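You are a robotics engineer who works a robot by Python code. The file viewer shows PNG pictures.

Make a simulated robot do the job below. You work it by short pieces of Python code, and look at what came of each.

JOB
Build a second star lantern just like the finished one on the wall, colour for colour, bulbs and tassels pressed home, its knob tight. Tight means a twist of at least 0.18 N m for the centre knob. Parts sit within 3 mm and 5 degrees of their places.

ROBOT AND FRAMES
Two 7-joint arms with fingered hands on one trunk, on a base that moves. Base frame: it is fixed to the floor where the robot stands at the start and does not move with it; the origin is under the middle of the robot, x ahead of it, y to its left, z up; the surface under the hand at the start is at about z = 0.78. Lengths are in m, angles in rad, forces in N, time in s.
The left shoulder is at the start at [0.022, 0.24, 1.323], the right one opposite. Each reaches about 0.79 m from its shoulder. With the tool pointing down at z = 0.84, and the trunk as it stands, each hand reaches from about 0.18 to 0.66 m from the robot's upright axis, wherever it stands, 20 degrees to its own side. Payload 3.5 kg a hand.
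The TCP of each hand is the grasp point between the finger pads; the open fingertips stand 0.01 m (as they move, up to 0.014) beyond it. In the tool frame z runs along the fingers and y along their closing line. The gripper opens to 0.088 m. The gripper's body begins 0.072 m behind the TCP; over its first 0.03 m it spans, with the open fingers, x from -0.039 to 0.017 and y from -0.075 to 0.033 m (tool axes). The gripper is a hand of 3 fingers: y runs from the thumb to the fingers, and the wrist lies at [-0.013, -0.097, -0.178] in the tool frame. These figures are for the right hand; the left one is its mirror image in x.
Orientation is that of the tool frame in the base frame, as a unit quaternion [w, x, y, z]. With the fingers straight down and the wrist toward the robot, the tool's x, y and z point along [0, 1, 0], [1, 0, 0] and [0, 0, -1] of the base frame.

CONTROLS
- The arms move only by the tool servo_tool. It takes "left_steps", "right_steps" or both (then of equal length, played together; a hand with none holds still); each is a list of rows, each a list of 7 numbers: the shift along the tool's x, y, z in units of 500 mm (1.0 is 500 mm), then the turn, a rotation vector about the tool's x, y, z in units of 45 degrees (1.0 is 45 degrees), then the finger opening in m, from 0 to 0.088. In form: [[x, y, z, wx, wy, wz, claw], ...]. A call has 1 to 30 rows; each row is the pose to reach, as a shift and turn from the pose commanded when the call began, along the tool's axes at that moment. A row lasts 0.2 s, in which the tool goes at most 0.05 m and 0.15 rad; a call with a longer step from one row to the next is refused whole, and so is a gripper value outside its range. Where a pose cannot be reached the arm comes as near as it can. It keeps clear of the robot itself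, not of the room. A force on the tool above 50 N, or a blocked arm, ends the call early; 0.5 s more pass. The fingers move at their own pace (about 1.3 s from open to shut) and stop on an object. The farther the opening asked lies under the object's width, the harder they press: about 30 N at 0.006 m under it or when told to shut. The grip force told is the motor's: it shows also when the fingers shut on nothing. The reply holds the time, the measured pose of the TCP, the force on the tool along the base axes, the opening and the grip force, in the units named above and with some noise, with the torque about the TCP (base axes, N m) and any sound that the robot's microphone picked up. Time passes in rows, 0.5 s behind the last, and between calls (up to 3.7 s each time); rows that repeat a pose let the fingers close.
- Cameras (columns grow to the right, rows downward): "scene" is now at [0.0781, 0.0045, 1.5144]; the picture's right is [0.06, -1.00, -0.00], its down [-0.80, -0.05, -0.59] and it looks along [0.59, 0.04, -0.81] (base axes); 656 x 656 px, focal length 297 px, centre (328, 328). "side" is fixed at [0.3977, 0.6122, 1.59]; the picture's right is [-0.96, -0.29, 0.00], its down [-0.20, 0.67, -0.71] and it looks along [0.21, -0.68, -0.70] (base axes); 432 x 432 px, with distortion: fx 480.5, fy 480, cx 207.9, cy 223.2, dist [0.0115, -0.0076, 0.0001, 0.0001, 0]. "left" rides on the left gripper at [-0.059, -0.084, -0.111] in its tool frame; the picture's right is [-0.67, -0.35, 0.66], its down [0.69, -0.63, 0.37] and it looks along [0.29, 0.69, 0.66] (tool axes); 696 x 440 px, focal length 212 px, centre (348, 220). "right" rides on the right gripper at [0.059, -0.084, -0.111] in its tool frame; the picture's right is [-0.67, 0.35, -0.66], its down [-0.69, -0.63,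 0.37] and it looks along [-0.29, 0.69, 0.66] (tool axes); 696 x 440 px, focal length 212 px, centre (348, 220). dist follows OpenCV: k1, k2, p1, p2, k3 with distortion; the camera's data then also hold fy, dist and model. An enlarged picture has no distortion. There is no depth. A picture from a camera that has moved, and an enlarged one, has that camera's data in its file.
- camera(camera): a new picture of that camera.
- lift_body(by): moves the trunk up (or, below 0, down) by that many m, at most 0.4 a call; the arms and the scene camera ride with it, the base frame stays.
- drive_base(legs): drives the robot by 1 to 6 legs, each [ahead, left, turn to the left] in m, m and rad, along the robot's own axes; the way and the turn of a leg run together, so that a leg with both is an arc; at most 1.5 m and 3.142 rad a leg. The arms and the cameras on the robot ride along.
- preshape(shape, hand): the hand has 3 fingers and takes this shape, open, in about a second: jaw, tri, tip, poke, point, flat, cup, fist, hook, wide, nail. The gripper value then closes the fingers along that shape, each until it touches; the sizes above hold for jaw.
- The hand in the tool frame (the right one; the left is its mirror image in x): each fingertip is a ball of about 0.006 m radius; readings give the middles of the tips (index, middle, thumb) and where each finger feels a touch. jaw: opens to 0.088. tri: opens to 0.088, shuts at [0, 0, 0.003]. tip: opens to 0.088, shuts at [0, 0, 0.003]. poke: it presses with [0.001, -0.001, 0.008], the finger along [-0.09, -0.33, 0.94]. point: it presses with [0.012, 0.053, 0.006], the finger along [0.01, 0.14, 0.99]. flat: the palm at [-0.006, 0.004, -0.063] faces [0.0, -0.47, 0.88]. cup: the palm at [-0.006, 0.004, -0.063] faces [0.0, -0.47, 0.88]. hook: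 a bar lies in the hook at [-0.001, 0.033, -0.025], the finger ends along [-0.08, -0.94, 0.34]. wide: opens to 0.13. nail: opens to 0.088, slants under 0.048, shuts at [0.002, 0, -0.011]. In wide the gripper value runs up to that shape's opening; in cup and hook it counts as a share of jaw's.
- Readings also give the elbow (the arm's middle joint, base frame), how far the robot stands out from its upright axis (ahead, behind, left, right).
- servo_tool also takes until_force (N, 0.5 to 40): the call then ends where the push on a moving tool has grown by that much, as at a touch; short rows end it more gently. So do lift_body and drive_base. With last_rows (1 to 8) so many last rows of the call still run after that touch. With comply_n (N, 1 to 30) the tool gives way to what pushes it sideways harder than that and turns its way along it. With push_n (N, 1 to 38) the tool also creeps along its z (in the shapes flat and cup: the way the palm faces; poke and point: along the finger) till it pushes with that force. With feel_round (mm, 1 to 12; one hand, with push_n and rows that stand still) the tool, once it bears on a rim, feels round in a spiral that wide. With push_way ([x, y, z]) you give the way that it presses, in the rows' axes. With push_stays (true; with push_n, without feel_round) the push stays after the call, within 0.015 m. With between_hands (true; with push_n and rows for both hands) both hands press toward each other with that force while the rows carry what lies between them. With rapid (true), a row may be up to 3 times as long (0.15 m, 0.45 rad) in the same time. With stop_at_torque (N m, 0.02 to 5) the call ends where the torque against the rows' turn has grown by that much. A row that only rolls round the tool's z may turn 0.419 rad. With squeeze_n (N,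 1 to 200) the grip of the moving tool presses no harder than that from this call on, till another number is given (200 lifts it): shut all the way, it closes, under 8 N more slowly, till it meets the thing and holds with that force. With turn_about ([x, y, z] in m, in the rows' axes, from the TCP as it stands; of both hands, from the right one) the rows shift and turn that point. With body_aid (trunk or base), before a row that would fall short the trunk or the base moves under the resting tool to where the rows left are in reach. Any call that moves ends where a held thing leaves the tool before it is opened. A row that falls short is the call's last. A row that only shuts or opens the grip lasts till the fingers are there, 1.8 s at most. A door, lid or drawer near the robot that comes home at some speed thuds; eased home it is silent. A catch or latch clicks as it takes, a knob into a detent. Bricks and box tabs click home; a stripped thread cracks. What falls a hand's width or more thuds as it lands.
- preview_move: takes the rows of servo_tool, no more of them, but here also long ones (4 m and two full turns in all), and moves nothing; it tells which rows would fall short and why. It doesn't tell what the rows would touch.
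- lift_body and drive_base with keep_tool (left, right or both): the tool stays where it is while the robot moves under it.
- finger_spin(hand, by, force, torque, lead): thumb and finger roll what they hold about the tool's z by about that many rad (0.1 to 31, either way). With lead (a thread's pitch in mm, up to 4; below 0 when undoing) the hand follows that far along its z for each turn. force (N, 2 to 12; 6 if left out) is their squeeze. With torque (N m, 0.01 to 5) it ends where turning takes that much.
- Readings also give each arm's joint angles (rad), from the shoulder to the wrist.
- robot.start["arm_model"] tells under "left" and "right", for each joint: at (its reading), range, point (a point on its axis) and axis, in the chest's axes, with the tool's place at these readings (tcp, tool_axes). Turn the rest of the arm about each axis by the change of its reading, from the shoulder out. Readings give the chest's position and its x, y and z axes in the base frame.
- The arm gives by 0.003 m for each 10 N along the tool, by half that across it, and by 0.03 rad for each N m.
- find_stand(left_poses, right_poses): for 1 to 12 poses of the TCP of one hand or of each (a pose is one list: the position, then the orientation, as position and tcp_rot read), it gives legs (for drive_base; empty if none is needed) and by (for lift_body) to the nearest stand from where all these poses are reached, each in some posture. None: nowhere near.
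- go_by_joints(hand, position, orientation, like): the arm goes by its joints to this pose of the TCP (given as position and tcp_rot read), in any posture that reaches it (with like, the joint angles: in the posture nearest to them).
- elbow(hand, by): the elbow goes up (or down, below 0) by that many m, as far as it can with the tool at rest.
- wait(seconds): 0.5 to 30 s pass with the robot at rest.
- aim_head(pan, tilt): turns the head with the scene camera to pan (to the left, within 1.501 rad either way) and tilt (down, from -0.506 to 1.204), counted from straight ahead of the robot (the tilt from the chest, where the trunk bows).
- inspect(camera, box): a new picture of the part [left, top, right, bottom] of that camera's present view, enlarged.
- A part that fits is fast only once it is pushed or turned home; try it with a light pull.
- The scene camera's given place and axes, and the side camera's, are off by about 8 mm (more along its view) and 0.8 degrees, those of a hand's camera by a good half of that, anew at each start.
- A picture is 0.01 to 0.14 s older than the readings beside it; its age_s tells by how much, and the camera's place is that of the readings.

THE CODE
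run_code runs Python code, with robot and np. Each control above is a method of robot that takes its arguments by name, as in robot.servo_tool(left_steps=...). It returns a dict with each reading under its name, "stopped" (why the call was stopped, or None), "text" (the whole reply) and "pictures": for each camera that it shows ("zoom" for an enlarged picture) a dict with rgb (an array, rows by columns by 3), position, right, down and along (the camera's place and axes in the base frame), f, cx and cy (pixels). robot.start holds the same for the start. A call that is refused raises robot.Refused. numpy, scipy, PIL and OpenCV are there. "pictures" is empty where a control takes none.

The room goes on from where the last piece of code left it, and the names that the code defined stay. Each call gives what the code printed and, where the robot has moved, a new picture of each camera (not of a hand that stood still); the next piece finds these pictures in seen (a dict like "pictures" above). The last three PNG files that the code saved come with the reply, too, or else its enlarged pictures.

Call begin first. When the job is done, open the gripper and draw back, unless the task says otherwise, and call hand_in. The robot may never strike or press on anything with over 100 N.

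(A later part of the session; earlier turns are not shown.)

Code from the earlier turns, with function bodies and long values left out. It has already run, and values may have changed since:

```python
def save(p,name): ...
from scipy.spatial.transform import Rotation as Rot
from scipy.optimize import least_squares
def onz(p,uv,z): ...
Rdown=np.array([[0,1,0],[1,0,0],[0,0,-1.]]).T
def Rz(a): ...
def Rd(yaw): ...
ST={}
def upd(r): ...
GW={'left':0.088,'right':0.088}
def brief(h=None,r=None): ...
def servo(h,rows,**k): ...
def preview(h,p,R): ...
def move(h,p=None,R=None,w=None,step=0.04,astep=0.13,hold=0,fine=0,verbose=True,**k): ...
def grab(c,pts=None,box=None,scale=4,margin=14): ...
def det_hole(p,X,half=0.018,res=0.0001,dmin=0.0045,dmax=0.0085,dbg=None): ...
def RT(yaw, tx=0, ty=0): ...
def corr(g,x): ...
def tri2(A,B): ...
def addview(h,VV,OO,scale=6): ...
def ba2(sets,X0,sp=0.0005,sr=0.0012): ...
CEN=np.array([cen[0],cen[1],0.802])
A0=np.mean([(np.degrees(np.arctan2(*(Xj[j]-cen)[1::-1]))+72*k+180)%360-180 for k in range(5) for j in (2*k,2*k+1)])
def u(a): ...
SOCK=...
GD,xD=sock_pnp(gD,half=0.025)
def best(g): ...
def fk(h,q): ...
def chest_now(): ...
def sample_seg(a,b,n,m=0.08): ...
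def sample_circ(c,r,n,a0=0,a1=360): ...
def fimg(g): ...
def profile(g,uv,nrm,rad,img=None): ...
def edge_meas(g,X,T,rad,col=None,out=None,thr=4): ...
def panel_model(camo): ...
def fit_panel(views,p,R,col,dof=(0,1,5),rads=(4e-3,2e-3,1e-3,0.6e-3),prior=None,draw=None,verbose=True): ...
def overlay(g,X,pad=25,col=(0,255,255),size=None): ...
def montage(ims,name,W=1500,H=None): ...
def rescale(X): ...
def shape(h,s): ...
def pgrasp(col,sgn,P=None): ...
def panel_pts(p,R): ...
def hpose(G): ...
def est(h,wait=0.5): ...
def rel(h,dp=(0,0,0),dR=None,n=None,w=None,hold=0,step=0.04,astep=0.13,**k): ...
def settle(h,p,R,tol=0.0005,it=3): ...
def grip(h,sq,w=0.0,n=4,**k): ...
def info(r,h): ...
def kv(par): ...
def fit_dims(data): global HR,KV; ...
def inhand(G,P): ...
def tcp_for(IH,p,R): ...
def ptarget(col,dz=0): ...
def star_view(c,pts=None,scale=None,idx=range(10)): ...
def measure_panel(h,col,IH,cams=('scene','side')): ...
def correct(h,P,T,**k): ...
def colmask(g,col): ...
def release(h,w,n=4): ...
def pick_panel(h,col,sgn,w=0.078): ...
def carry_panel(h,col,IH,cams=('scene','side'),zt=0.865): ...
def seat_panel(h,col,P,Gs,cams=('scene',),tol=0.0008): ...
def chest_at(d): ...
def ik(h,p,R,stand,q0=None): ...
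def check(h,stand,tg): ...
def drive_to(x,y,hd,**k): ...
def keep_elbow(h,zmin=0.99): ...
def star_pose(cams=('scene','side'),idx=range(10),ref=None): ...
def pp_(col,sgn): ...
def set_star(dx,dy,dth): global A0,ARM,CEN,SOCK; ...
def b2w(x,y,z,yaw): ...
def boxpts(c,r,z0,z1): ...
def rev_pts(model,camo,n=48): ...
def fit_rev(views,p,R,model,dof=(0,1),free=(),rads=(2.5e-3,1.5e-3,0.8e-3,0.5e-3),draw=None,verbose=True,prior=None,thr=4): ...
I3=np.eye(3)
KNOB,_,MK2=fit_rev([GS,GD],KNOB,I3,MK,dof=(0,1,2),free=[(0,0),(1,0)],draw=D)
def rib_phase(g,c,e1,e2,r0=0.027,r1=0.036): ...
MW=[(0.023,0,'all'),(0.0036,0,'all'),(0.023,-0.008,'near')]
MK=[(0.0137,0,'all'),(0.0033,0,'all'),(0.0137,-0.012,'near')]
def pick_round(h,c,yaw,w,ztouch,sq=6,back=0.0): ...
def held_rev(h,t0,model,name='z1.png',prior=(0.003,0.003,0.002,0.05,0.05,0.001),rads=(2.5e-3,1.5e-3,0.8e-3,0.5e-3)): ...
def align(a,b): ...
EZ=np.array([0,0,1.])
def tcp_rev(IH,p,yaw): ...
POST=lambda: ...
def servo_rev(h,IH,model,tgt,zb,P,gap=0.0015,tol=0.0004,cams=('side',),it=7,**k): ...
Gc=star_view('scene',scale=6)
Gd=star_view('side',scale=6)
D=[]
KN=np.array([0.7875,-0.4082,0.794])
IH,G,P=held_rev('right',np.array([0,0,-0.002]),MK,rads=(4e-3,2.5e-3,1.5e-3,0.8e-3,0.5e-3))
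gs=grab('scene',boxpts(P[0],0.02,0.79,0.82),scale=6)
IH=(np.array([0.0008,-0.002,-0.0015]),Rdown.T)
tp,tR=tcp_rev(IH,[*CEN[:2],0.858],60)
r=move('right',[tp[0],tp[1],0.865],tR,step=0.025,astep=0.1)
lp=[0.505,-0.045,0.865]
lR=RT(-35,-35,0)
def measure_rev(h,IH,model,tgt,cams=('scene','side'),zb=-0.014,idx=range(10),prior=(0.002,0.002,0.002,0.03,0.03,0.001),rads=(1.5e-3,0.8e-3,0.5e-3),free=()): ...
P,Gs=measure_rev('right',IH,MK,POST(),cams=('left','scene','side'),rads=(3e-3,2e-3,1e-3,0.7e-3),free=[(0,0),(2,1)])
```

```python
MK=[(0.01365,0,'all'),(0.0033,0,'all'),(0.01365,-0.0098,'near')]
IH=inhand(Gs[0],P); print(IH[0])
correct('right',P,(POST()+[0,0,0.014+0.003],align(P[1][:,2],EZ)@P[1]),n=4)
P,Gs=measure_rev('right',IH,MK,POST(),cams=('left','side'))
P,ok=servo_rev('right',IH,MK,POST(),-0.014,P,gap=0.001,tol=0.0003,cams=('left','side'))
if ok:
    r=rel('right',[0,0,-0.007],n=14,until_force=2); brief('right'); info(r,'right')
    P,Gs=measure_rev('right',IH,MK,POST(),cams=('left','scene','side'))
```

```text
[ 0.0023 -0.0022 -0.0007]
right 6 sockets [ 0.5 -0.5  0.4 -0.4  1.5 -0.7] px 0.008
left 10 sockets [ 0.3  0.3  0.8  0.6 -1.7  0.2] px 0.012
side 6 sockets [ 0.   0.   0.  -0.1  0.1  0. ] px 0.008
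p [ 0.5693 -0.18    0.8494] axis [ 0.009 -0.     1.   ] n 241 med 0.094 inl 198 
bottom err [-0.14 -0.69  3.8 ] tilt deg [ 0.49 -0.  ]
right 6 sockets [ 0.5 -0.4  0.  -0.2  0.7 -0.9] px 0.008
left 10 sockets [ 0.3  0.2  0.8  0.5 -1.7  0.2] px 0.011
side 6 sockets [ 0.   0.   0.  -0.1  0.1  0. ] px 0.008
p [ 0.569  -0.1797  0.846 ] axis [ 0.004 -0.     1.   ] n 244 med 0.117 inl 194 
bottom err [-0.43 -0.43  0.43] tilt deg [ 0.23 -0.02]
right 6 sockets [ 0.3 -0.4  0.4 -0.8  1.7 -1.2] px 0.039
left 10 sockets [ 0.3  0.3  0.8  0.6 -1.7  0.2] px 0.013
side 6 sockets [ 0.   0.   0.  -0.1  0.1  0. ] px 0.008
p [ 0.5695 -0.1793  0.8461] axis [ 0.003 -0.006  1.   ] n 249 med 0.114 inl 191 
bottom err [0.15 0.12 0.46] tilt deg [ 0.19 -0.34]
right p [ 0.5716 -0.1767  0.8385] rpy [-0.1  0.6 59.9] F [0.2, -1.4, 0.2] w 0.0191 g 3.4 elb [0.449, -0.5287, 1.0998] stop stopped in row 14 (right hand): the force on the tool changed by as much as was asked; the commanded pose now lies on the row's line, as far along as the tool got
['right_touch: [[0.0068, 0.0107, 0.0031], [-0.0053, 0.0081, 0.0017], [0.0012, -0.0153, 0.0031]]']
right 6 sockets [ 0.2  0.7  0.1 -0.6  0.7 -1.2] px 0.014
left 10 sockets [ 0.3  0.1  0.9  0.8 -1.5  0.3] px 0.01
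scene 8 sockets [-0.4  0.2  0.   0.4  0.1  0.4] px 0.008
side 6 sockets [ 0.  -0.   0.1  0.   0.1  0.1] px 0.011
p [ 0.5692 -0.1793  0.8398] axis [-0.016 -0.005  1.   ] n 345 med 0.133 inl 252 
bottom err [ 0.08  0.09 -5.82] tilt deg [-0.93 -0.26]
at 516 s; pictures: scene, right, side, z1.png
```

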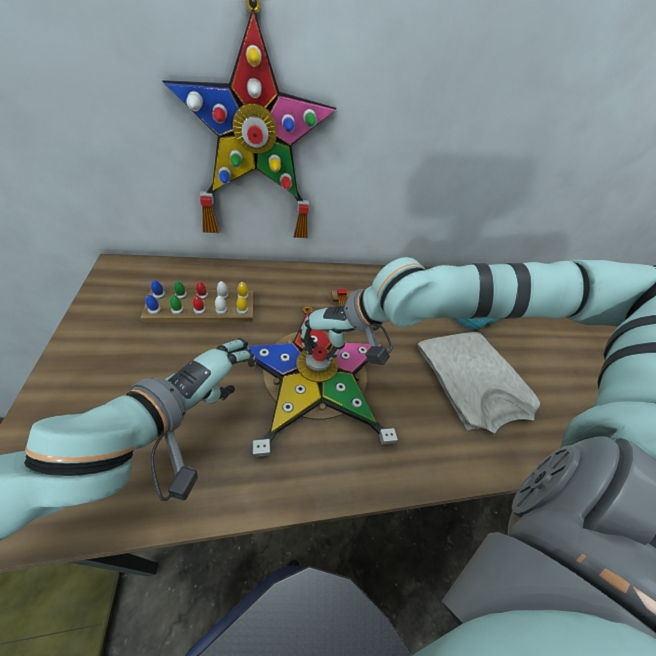

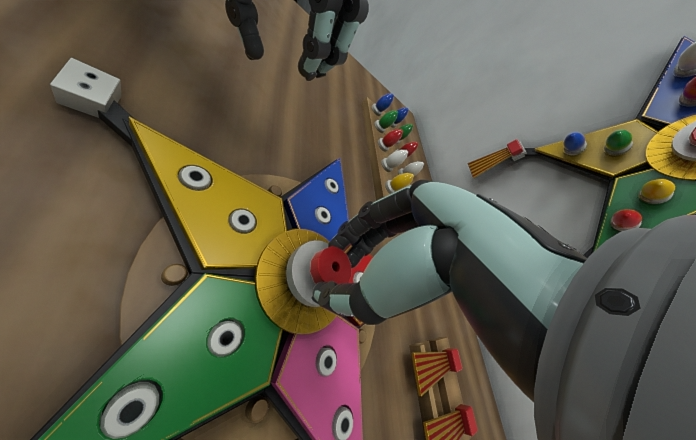

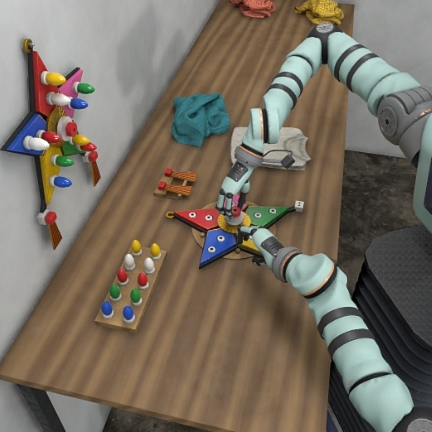

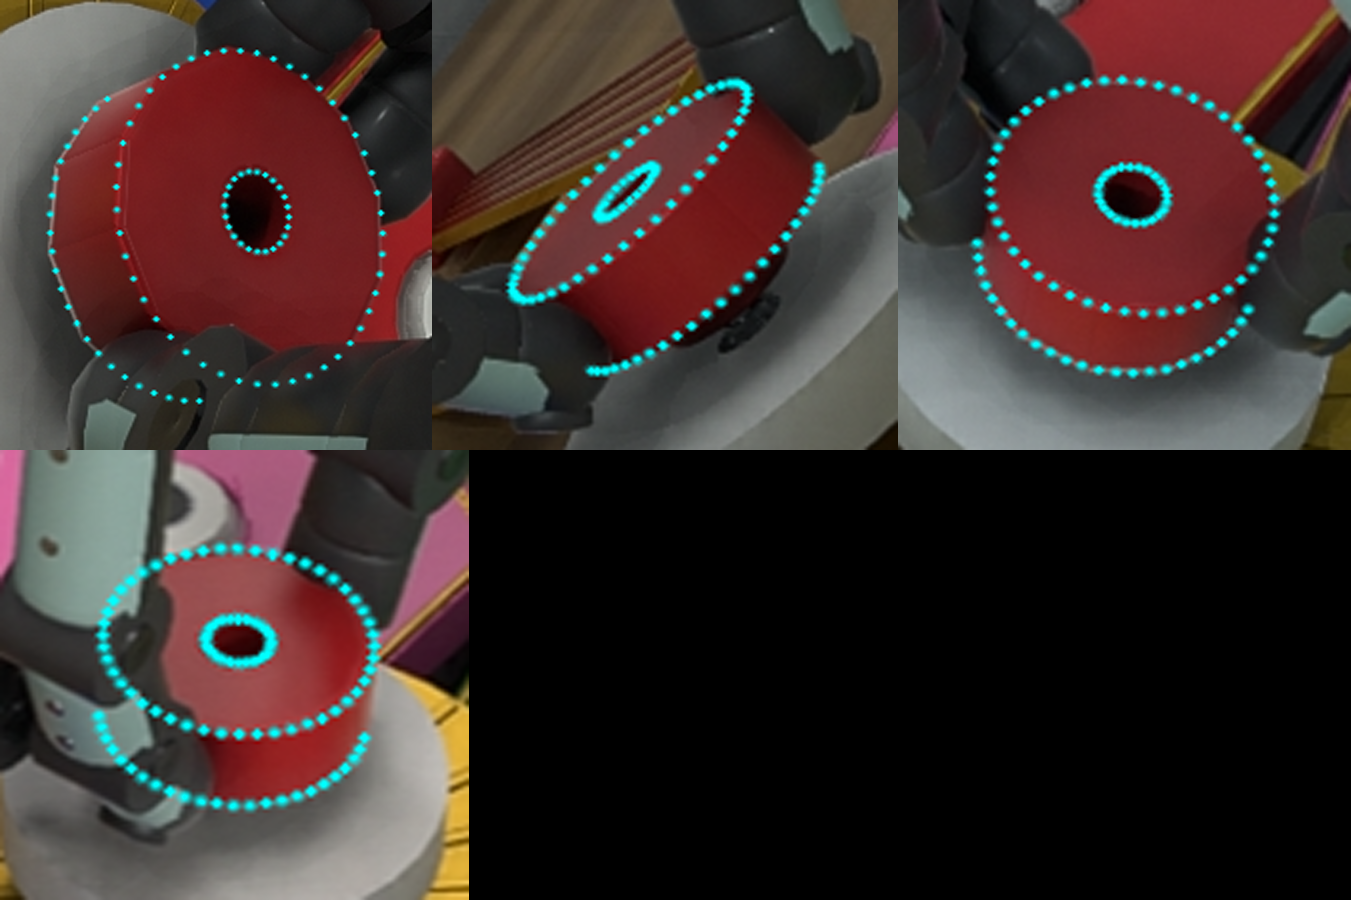

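```python
def twist(h,ang,about,n=None,dz=0.0,hold=0,**k):
    n=n or int(np.ceil(abs(ang)/0.1))
    rows=[[0,0,dz*i/n/0.5,0,0,ang*i/n/(np.pi/4),GW[h]] for i in range(1,n+1)]; rows+=[rows[-1]]*hold
    r=servo(h,rows,turn_about=[float(about[0]),float(about[1]),0.0],**k); brief(h); print('torque',ST[h+'_wrist_torque']); info(r,h); return r
IH=inhand(Gs[0],P); print(IH[0])
r=twist('right',0.9,IH[0],push_n=2,stop_at_torque=0.15)
P,Gs=measure_rev('right',IH,MK,POST(),cams=('left','scene','side'))
```

```text
[ 0.0024 -0.0029 -0.0013]
right p [ 0.5718 -0.1809  0.8392] rpy [-0.9 -0.   8.4] F [-1.1, 0.7, 2.4] w 0.0176 g 3.8 elb [0.4776, -0.4926, 1.0277] stop None
torque [0.03, 0.01, 0.02]
['right_touch: [[0.0069, 0.0106, 0.0045], [-0.0048, 0.0083, 0.0031], [-0.0008, -0.0156, 0.0029]]']
right 4 sockets [ 0.3  0.2  0.6  0.4 -1.3 -1.5] px 0.015
left 10 sockets [ 0.5 -0.   0.5 -0.4 -2.6 -0.1] px 0.01
scene 7 sockets [ 0.1  0.3 -0.1  0.3 -1.2 -1. ] px 0.003
side 7 sockets [ 0.2  0.1  0.1 -0.1  0.1 -0.6] px 0.026
p [ 0.5692 -0.1793  0.8396] axis [-0.005  0.003  1.   ] n 298 med 0.125 inl 208 
bottom err [-0.03 -0.06 -5.96] tilt deg [-0.28  0.16]
at 519 s; pictures: scene, right, side, z1.png
```

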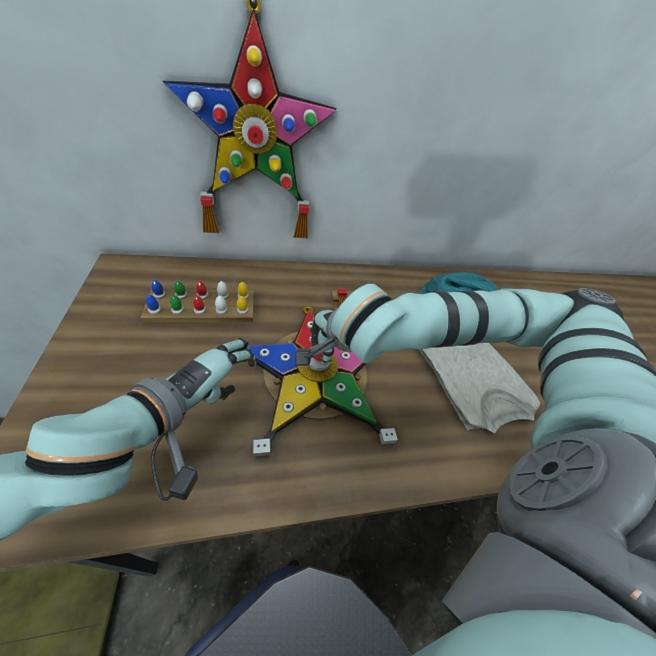

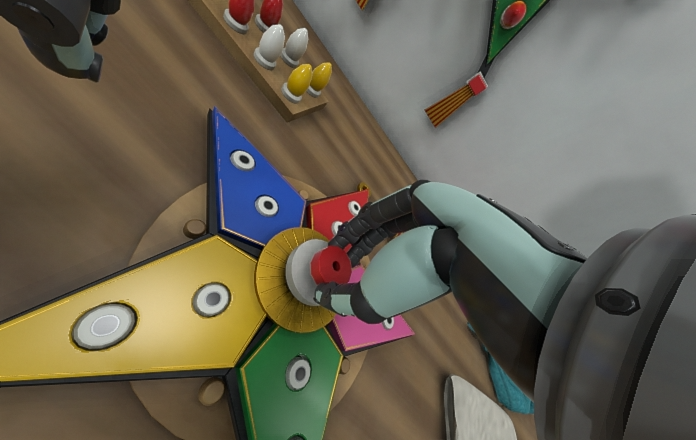

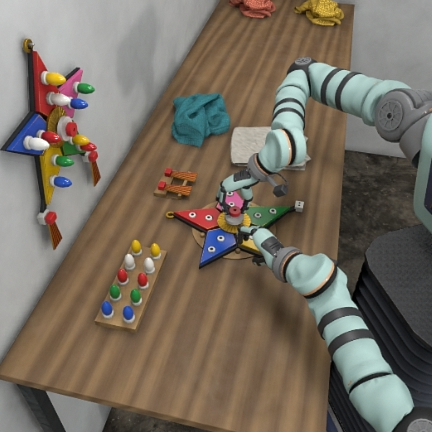

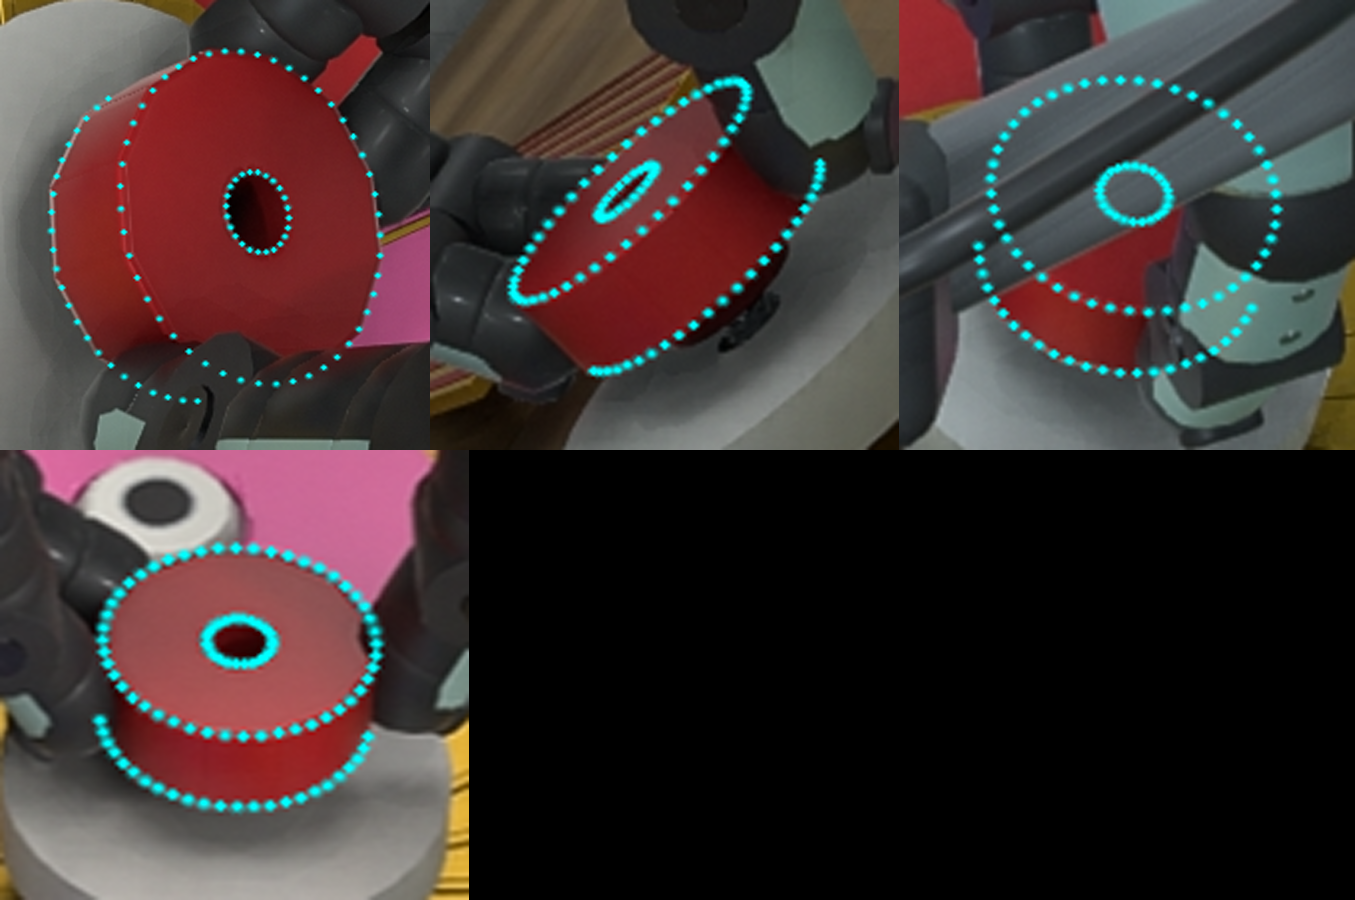

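```python
release('right',0.044); rel('right',[0,0,0.03],n=4)
shape('right','tip'); move('right',[CEN[0],CEN[1],0.865],Rd(45),w=0.04,hold=4); keep_elbow('right',1.05)
def true_pose(h,idx=range(10)):
    upd(robot.wait(seconds=0.5)); G=star_view(h,idx=idx); return hpose(G),G
def goto_true(h,p,R,tol=0.0004,it=5,idx=range(10)):
    for i in range(it):
        (pe,Re),G=true_pose(h,idx); e=np.array(p)-pe; dR=R@Re.T; a=Rot.from_matrix(dR).magnitude(); print('   off',(e*1000).round(2),round(a,4))
        if np.linalg.norm(e)<tol and a<0.008: break
        k=1.0 if np.linalg.norm(e)>0.003 else 0.7
        rel(h,k*e,dR if a>0.006 else None,step=0.008)
    return G
star_pose(cams=('side',))
def knob_state(cams=('left','scene','side'),z0=None):
    global KZ
    p=np.array([*CEN[:2],KZ if z0 is None else z0])
    Gs=[star_view(c,boxpts(p,0.015,p[2]-0.014,p[2]),scale=4 if c in('left','right') else 6) for c in cams]; D=[]
    p,R,_=fit_rev(Gs,p,I3,MK,dof=range(5),draw=D,prior=(0.002,0.002,0.003,0.03,0.03,0.001),rads=(2e-3,1.2e-3,0.7e-3,0.5e-3)); montage(D,'z1.png',H=450); KZ=p[2]
    print('knob top z %.5f'%p[2]); return p,R,Gs
KZ=0.8396; p,R,Gs=knob_state()
G=goto_true('right',[p[0],p[1],0.8380],Rd(45)); print(ST['right_fingertips'],ST['right_joint angles'])
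```

```text
open 0.045 [0.7, -0.4, -0.4]
move err 0.0038 0.006 right p [ 0.5706 -0.176   0.8664] rpy [ 0.1 -0.3 45. ] F [-0.6, 0.5, 0.8] w 0.0397 g 0.1 elb [0.4435, -0.5322, 1.0802] stop None
side 7 shift mm [0.19 0.01] turn deg -0.083 scale 1.0008
left 10 sockets [ 0.6 -0.   0.5 -0.4 -2.7  0.1] px 0.009
scene 8 sockets [-0.   0.5 -0.   0.6 -1.1 -0.9] px 0.005
side 7 sockets [ 0.1  0.1  0.1 -0.1  0.1 -0.5] px 0.022
p [ 0.5693 -0.1793  0.8397] axis [ 0.005 -0.001  1.   ] n 283 med 0.125 inl 208 
knob top z 0.83966
right 8 sockets [-0.  -0.1 -0.8 -0.6 -0.2 -2.2] px 0.01
   off [ -0.04  -2.42 -28.96] 0.0043
right 6 sockets [ 0.2 -0.9 -0.5 -0.7  0.7 -1. ] px 0.01
   off [-0.29 -0.42  0.77] 0.0044
right 6 sockets [ 0.  -0.6 -0.3  0.1  0.  -1.5] px 0.013
   off [-0.52  0.29 -0.39] 0.0044
right 6 sockets [-1.  -0.2 -0.6  0.2  0.8 -1.8] px 0.012
   off [-0.28 -0.17  0.3 ] 0.0044
right 6 sockets [-0.1 -0.4 -0.2 -1.2  0.3 -2.2] px 0.009
   off [0.44 0.47 0.15] 0.0043
[[0.0003, 0.0257, 0.0033], [-0.0073, -0.0034, -0.0402], [0.0, -0.0266, 0.0023]] [0.11, 1.546, -0.089, 2.393, 1.23, -1.129, 1.145]
at 531 s; pictures: scene, right, side, z1.png
```

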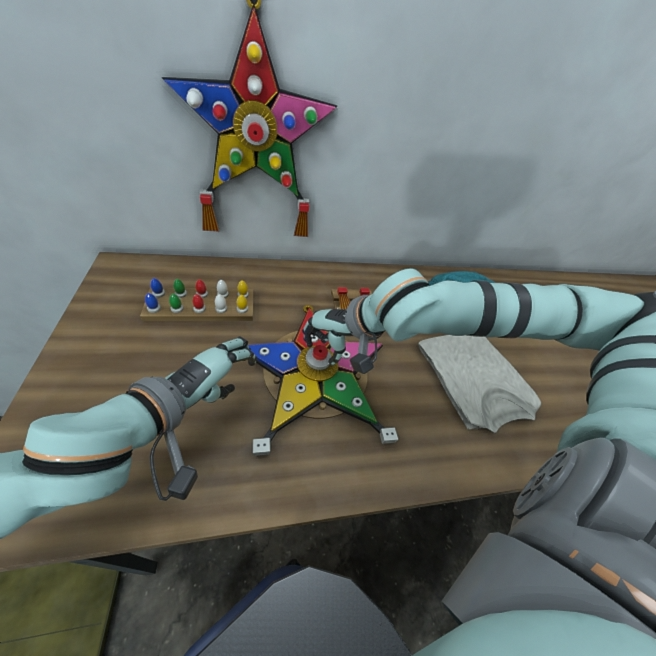

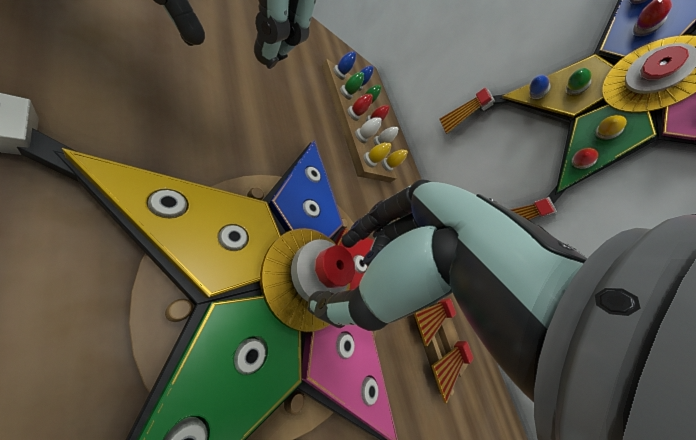

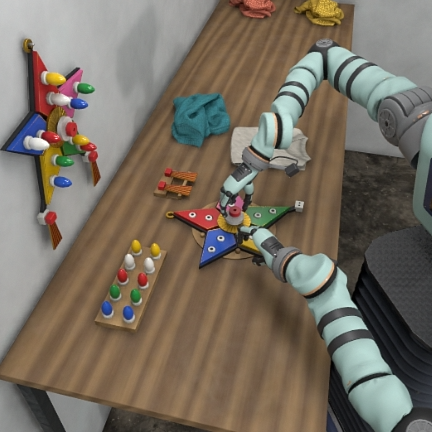

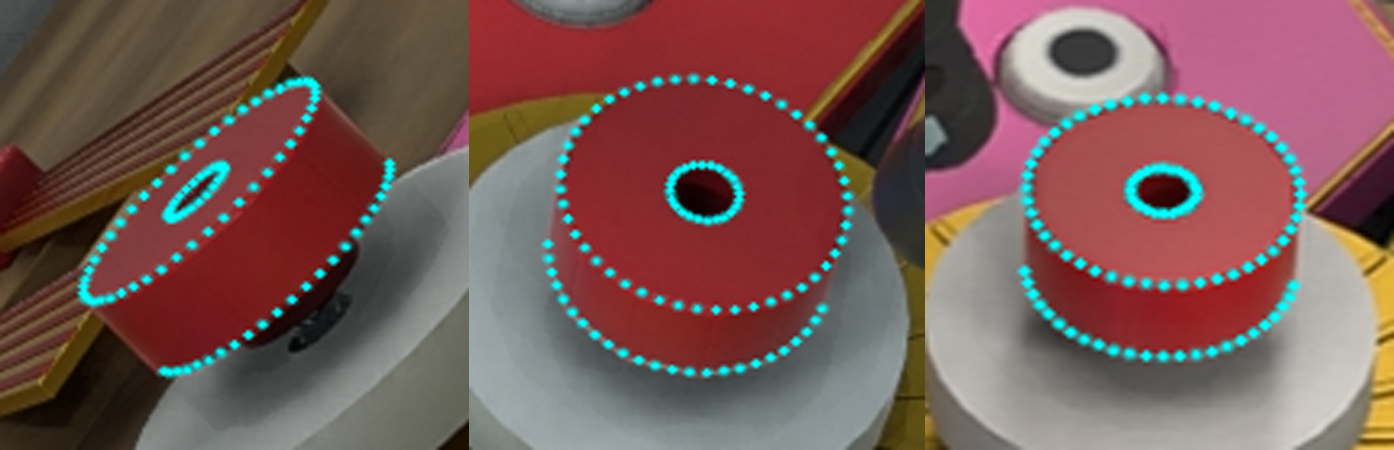

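```python
def spin(by,**k):
    r=upd(robot.finger_spin(hand='right',by=by,**k)); GW['right']=ST['right_width']
    print('\n'.join(l for l in r['text'].split('\n') if not l.startswith('left') and l.split(':')[0] not in('chest position','chest axes','stands out','head pan, tilt','robot x, y, heading','trunk travel left (down, up)'))); return r
r=spin(6.28,force=6,torque=0.1,lead=1.0)
p,R,Gs=knob_state(z0=KZ-0.0007)
```

```text
time_s: 555.6
right_position: [0.5696, -0.1774, 0.8366]
right_tcp_rot: [-0.001, 0.383, 0.924, 0.003]
right_force: [-0.3, 0.8, 0.3]
right_mean force: [0.15, 0.36, 0.08]
right_wrist_torque: [-0.01, 0.04, -0.02]
right_width: 0.0247
right_grasp_force: 0.0
right_shape: tip
right_fingertips: [[0.0075, 0.0212, 0.0047], [-0.0079, -0.0022, -0.0394], [-0.009, -0.0204, 0.003]]
right_joint angles: [0.117, 1.541, -0.098, 2.393, 1.227, -1.133, 1.147]
right_elbow: [0.4442, -0.537, 1.0556]
stops so far: 1
fingers rolled: 6.248
strokes: 11
left 10 sockets [ 0.7 -0.2  0.5 -1.3 -3.3 -0.1] px 0.012
scene 8 sockets [ 0.4  0.4 -0.1  0.6 -1.8 -1.6] px 0.006
side 6 sockets [ 0.1  0.1  0.1 -0.1  0.  -0.8] px 0.031
p [ 0.5693 -0.1793  0.8385] axis [ 0.002 -0.004  1.   ] n 287 med 0.146 inl 215 
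knob top z 0.83851
at 556 s; pictures: scene, right, side, z1.png
```

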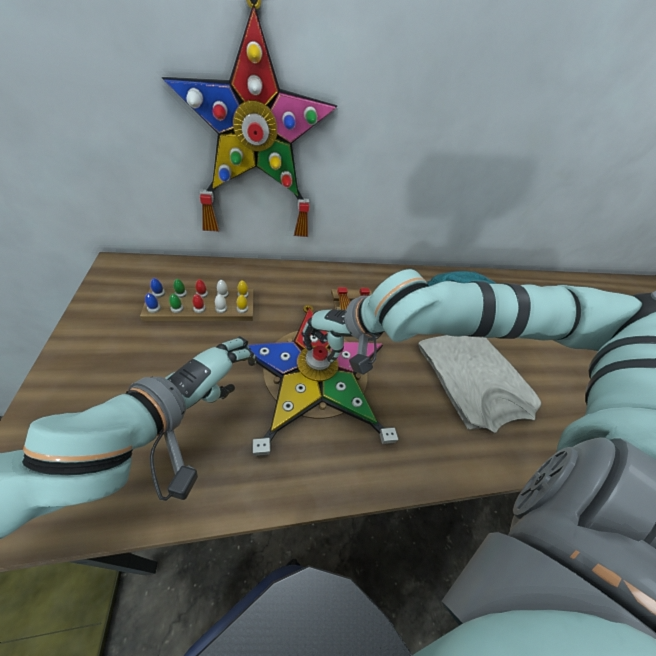

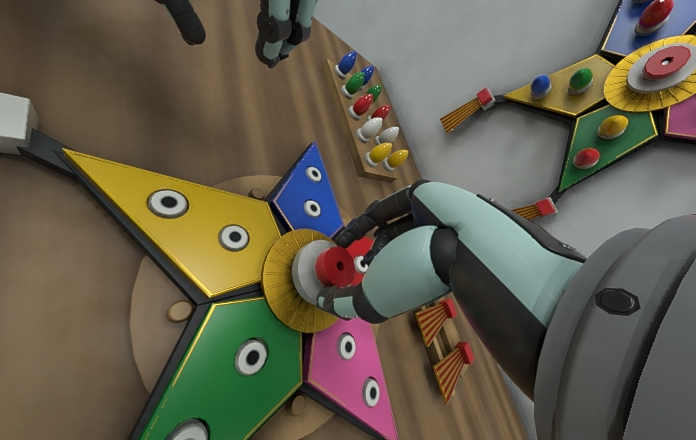

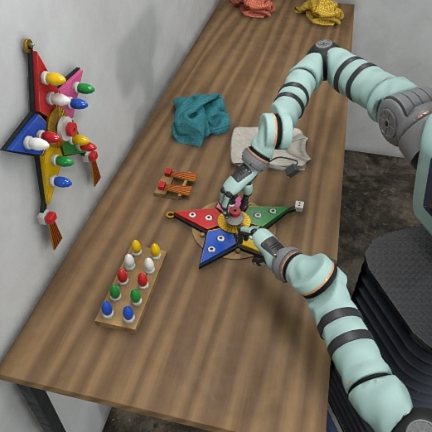

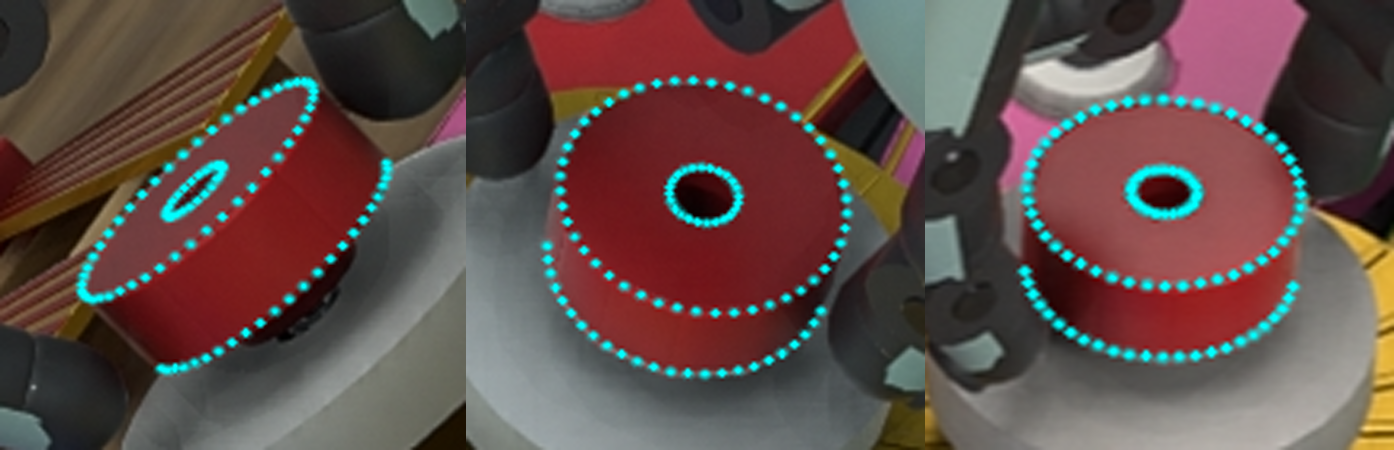

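```python
r=spin(17,force=8,torque=0.1,lead=1.15)
p,R,Gs=knob_state(z0=0.8363)
```

```text
time_s: 636.4
right_position: [0.5551, -0.1617, 0.8367]
right_tcp_rot: [-0.004, 0.219, 0.976, 0.001]
right_force: [0.3, 0.1, 1.0]
right_wrist_torque: [0.0, -0.01, -0.02]
right_width: 0.0417
right_grasp_force: 0.1
right_shape: tip
right_fingertips: [[0.0008, 0.0269, 0.0041], [-0.008, -0.0029, -0.04], [-0.0002, -0.0278, 0.0028]]
right_joint angles: [0.222, 1.618, -0.218, 2.334, 1.424, -0.887, 0.648]
right_elbow: [0.4524, -0.5304, 1.0782]
stops so far: 1
fingers rolled: 14.539
strokes: 21
stopped: it turns too hard, or the strokes slip, at about 0.04 N m
left 9 sockets [-0.9  1.7 -0.3  4.7  2.1  1. ] px 0.011
scene 7 sockets [-2.9  0.7 -1.1 -0.8  3.4  4.6] px 0.007
side 6 sockets [ 0.1  0.2 -0.2 -0.6  1.   3. ] px 0.054
p [ 0.5693 -0.1793  0.8361] axis [0.004 0.001 1.   ] n 232 med 0.125 inl 176 
knob top z 0.83605
at 636 s; pictures: scene, right, side, z1.png
```

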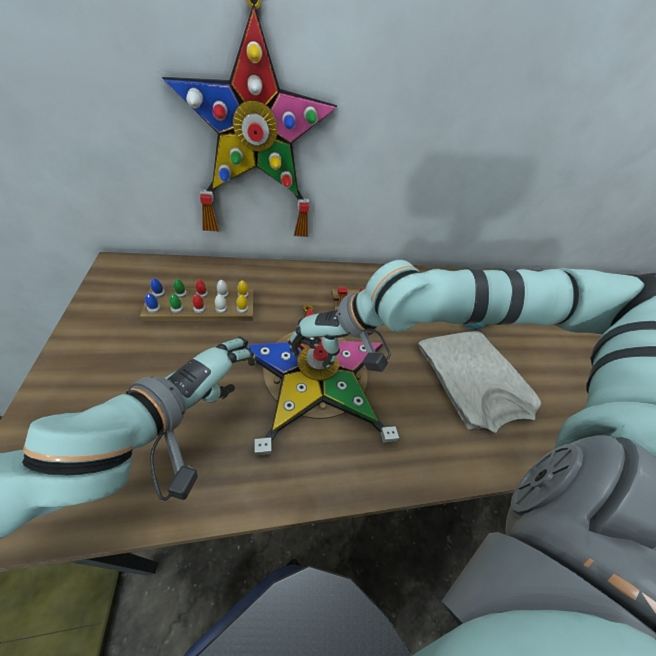

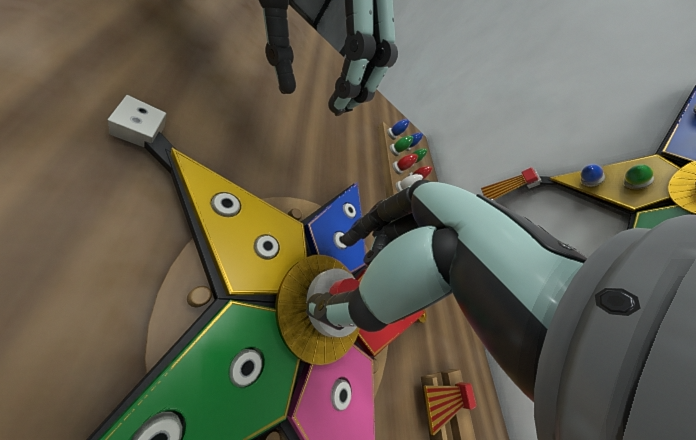

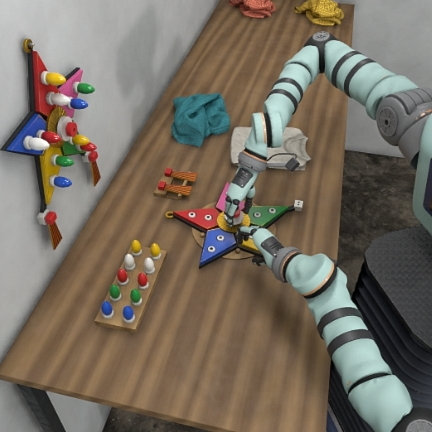

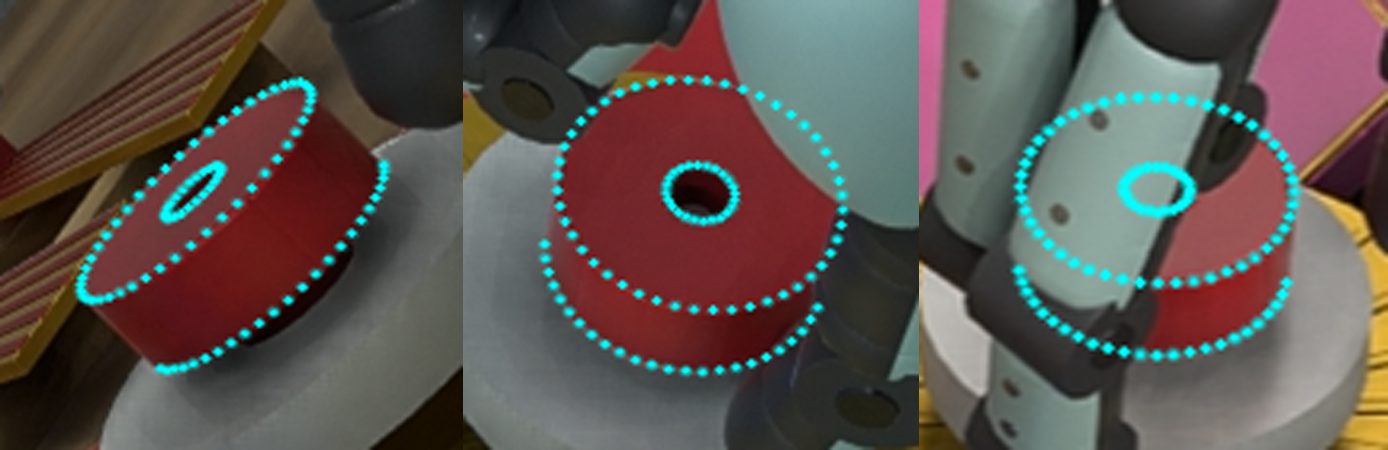

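```python
GW['right']=0.044
rel('right',[0,0,0.035],n=5)
shape('right','tri'); move('right',[CEN[0]+0.03,CEN[1]-0.08,0.89],Rd(80),w=0.044,hold=3); upd(robot.wait(seconds=0.5))
def update_star(idx=range(10)):
    g=grab('side',SOCK,margin=10,scale=5); G=corr(g,xD); A=[];B=[]
    for j in idx:
        d=det_hole(G,SOCK[j],half=0.014)
        if d is not None: A.append(SOCK[j]-CEN);B.append(d[1]-CEN)
    A=np.array(A)[:,:2];B=np.array(B)[:,:2]
    a=A-A.mean(0);b=B-B.mean(0); th=np.arctan2((a[:,0]*b[:,1]-a[:,1]*b[:,0]).sum(),(a*b).sum()); t=B.mean(0)-Rz(np.degrees(th))[:2,:2]@A.mean(0)
    print(len(A),'shift mm',(t*1000).round(2),'turn deg',round(np.degrees(th),3)); set_star(t[0],t[1],np.degrees(th)); print(CEN,A0)
update_star()
p,R,Gs=knob_state(z0=0.836)
print(rib_phase(Gs[1],np.array([*CEN[:2],0.804])+[0.0006,0,0],u(A0),u(A0+90))[:2])
move('right',[CEN[0],CEN[1],0.86],Rd(85),step=0.02)
G=goto_true('right',[CEN[0],CEN[1],0.8342],Rd(85),tol=0.0005,it=4); print(ST['right_fingertips'],ST['right_joint angles'])
```

```text
move err 0.0031 0.006 right p [ 0.5993 -0.2617  0.8919] rpy [-0.3 -0.  80.1] F [-0.1, 0.4, -0.6] w 0.0433 g 0.0 elb [0.3962, -0.5684, 1.0577] stop None
8 shift mm [ 1.48 -0.97] turn deg 0.332
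[ 0.5708 -0.1803  0.802 ] 3.431259308225075
left 10 sockets [ 0.2  0.3  0.8  0.5 -1.6  0.2] px 0.011
scene 10 sockets [-0.5 -0.   0.1 -0.  -0.2  0.1] px 0.004
side 8 sockets [ 0.   0.   0.  -0.1  0.  -0. ] px 0.007
p [ 0.5707 -0.1802  0.836 ] axis [-0.005  0.002  1.   ] n 289 med 0.107 inl 240 
knob top z 0.83604
(24, 0.76)
move err 0.0021 0.006 right p [ 0.5708 -0.1794  0.8581] rpy [ 0.1 -0.1 84.7] F [-0.4, 0.9, 0.4] w 0.0432 g 0.0 elb [0.4478, -0.5326, 1.0797] stop None
right 4 sockets [ 1.  -1.5  0.4  0.1 -0.6 -0.8] px 0.013
   off [  0.54  -1.74 -24.88] 0.0062
right 3 sockets [ 0.  -0.6 -0.2 -0.4 -0.1 -0.5] px 0.007
   off [ 0.16 -0.79  0.34] 0.0076
right 3 sockets [-0.6 -0.7 -0.   0.5 -1.1 -1.2] px 0.008
   off [-0.22  0.96  0.14] 0.0074
right 3 sockets [-0.2  0.  -0.3  0.2 -1.2 -1.2] px 0.011
   off [0.01 0.2  0.83] 0.0068
[[0.0069, 0.028, 0.0025], [-0.0074, 0.0275, 0.0045], [-0.0004, -0.0282, 0.0016]] [0.138, 1.56, -0.089, 2.147, 1.944, -0.942, -0.143]
at 647 s; pictures: scene, right, side, z1.png
```

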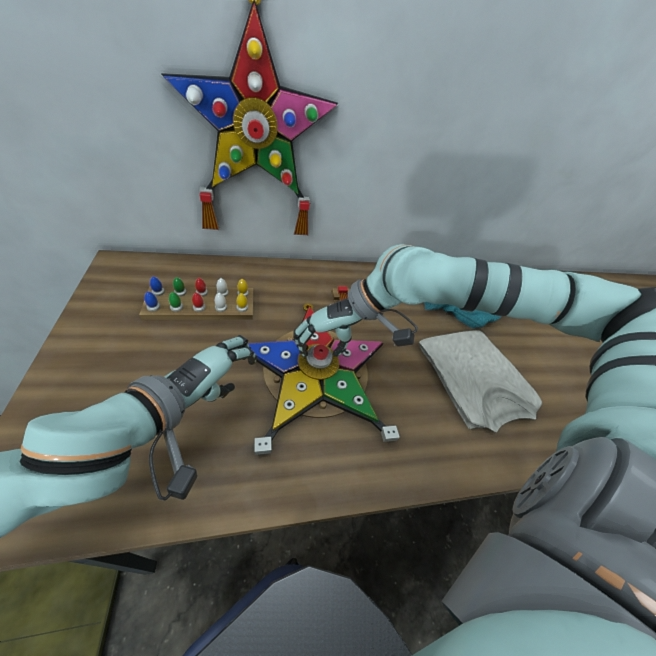

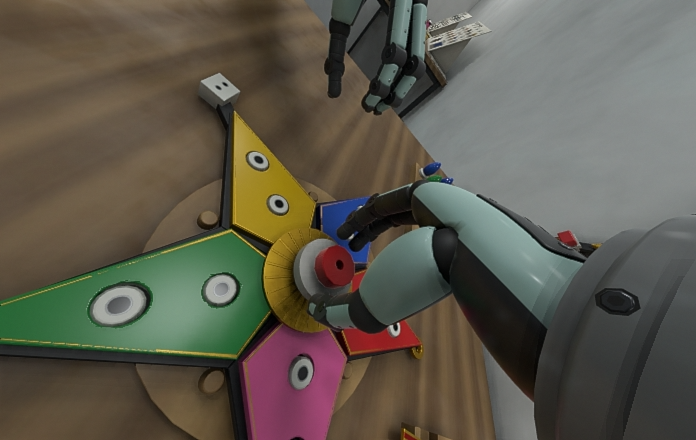

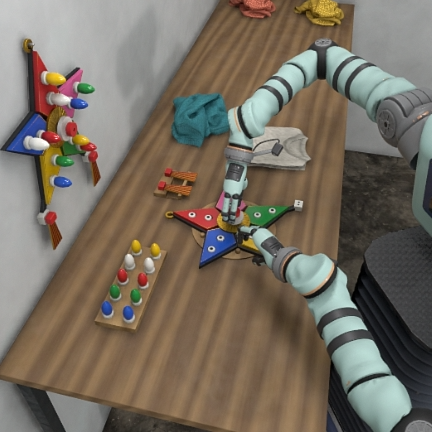

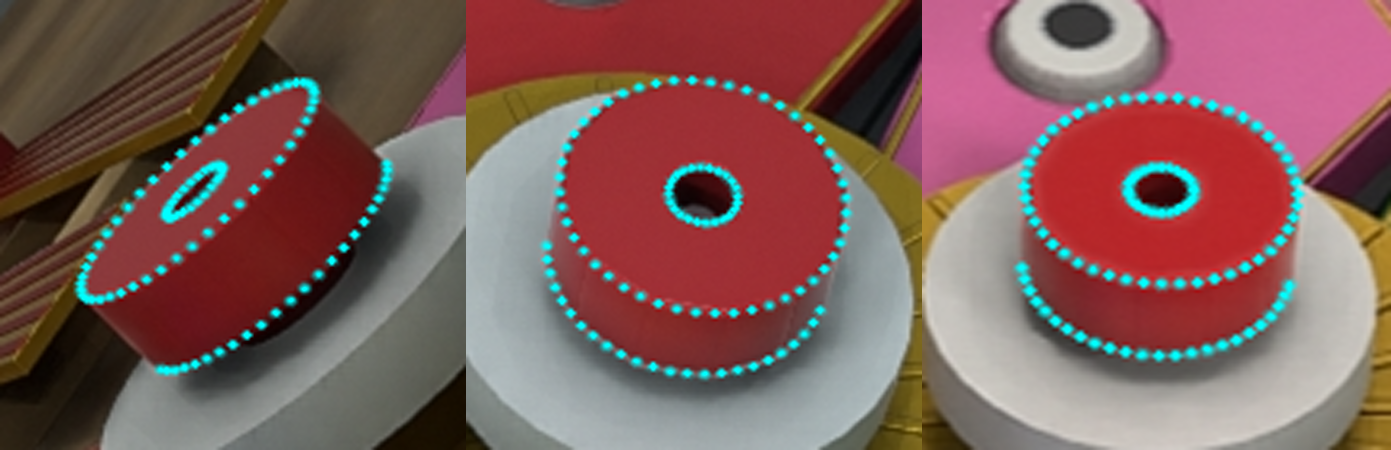

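```python
def knob_phase(Gs,p):
    A=[];Bv=[];W=[]
    for g in Gs:
        X,T=sample_circ(p,0.01365,360); sc=g['f']/((p-g['position'])@np.array(g['along']))
        co=g['position']-p; th=np.radians(np.arange(360)); far=(np.cos(th)*co[0]+np.sin(th)*co[1])<0.01365
        uv,n,ok=edge_meas(g,X,T,max(3,round(0.0009*sc)),thr=8); ok&=far
        r=np.array([np.linalg.norm((onz(g,q,p[2])-p)[:2]) for q in uv]); ok&=np.abs(r-0.01365)<0.0007
        A.append(th[ok]);Bv.append(r[ok])
    th=np.concatenate(A); r=np.concatenate(Bv)*1000
    M=np.c_[np.ones_like(th),np.cos(th),np.sin(th),np.cos(12*th),np.sin(12*th)]
    s=least_squares(lambda x:M@x-r,[13.6,0,0,0,0],loss='cauchy',f_scale=0.1).x
    return round(float((np.degrees(np.arctan2(s[4],s[3]))/12-A0)%30),1),round(float(np.hypot(s[3],s[4])),3),len(th)
def tq(h,n=6):
    L=[];F=[]
    for i in range(n):
        upd(robot.wait(seconds=0.5)); L.append(ST[h+'_wrist_torque']); F.append(ST[h+'_mean force'])
    return np.mean(L,0),np.mean(F,0)
print('phase',knob_phase(Gs[1:],p),knob_phase([G],p))
t0,f0=tq('right'); print(t0,f0)
grip('right',25); t1,f1=tq('right'); print(t1,f1)
(pe,Re),G=true_pose('right'); ab=Re.T@(np.array([*CEN[:2],0.831])-pe); print(ab)
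r=twist('right',0.6,ab,n=20,stop_at_torque=0.12)
t2,f2=tq('right'); print(t2,f2,ST['right_fingertips'])
update_star(); p,R,Gs=knob_state(cams=('right','left','scene'),z0=0.836); print('phase',knob_phase([Gs[0],Gs[2]],p))
```

```text
phase (1.4, 0.195, 360) (0.0, 0.198, 197)
[-0.0033  0.01   -0.0033] [0.0433 0.0667 0.0567]
grip 0.0165 25.1 [[0.007, 0.0153, 0.0032], [-0.0056, 0.0151, 0.003], [-0.0002, -0.0167, 0.0023]] [2.5, 2.0, -0.3] ['right_touch: [[0.0067, 0.0125, 0.0034], [-0.0034, 0.0109, 0.0033], [0.001, -0.0149, 0.0015]]', 'stops so far: 1']
[-0.0183 -0.02    0.005 ] [3.1383 1.895  0.0033]
right 4 sockets [ 1.8  0.5 -0.3  1.  -1.  -2.6] px 0.005
[0.0035 0.0016 0.0031]
right p [ 0.574  -0.1858  0.835 ] rpy [-0.1 -0.  50.4] F [15.8, -9.1, 1.5] w 0.0131 g 25.1 elb [0.4416, -0.5379, 1.0775] stop None
torque [0.05, -0.15, -0.11]
['right_touch: [[0.007, 0.0136, 0.0041], [-0.0049, 0.0039, 0.0061], [0.0001, -0.009, 0.0007]]']
[ 0.0483 -0.1467 -0.145 ] [16.095 -9.29   1.795] [[0.0065, 0.0172, 0.0044], [-0.0076, 0.0074, -0.0003], [-0.002, -0.012, 0.0011]]
7 shift mm [-1.87  0.38] turn deg -0.065
[ 0.5689 -0.1799  0.802 ] 3.3662541247582323
right 7 sockets [ 0.4  0.4  1.1  0.5 -2.   5.2] px 0.014
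left 10 sockets [-1.4 -0.5  0.9 -2.6  4.3  2.1] px 0.012
scene 8 sockets [ 1.4 -2.4  1.2 -5.1 -2.3  2.9] px 0.005
p [ 0.5688 -0.1799  0.8359] axis [-0.011  0.01   1.   ] n 266 med 0.125 inl 196 
knob top z 0.83595
phase (8.2, 0.213, 266)
at 663 s; pictures: scene, right, side, z1.png
```

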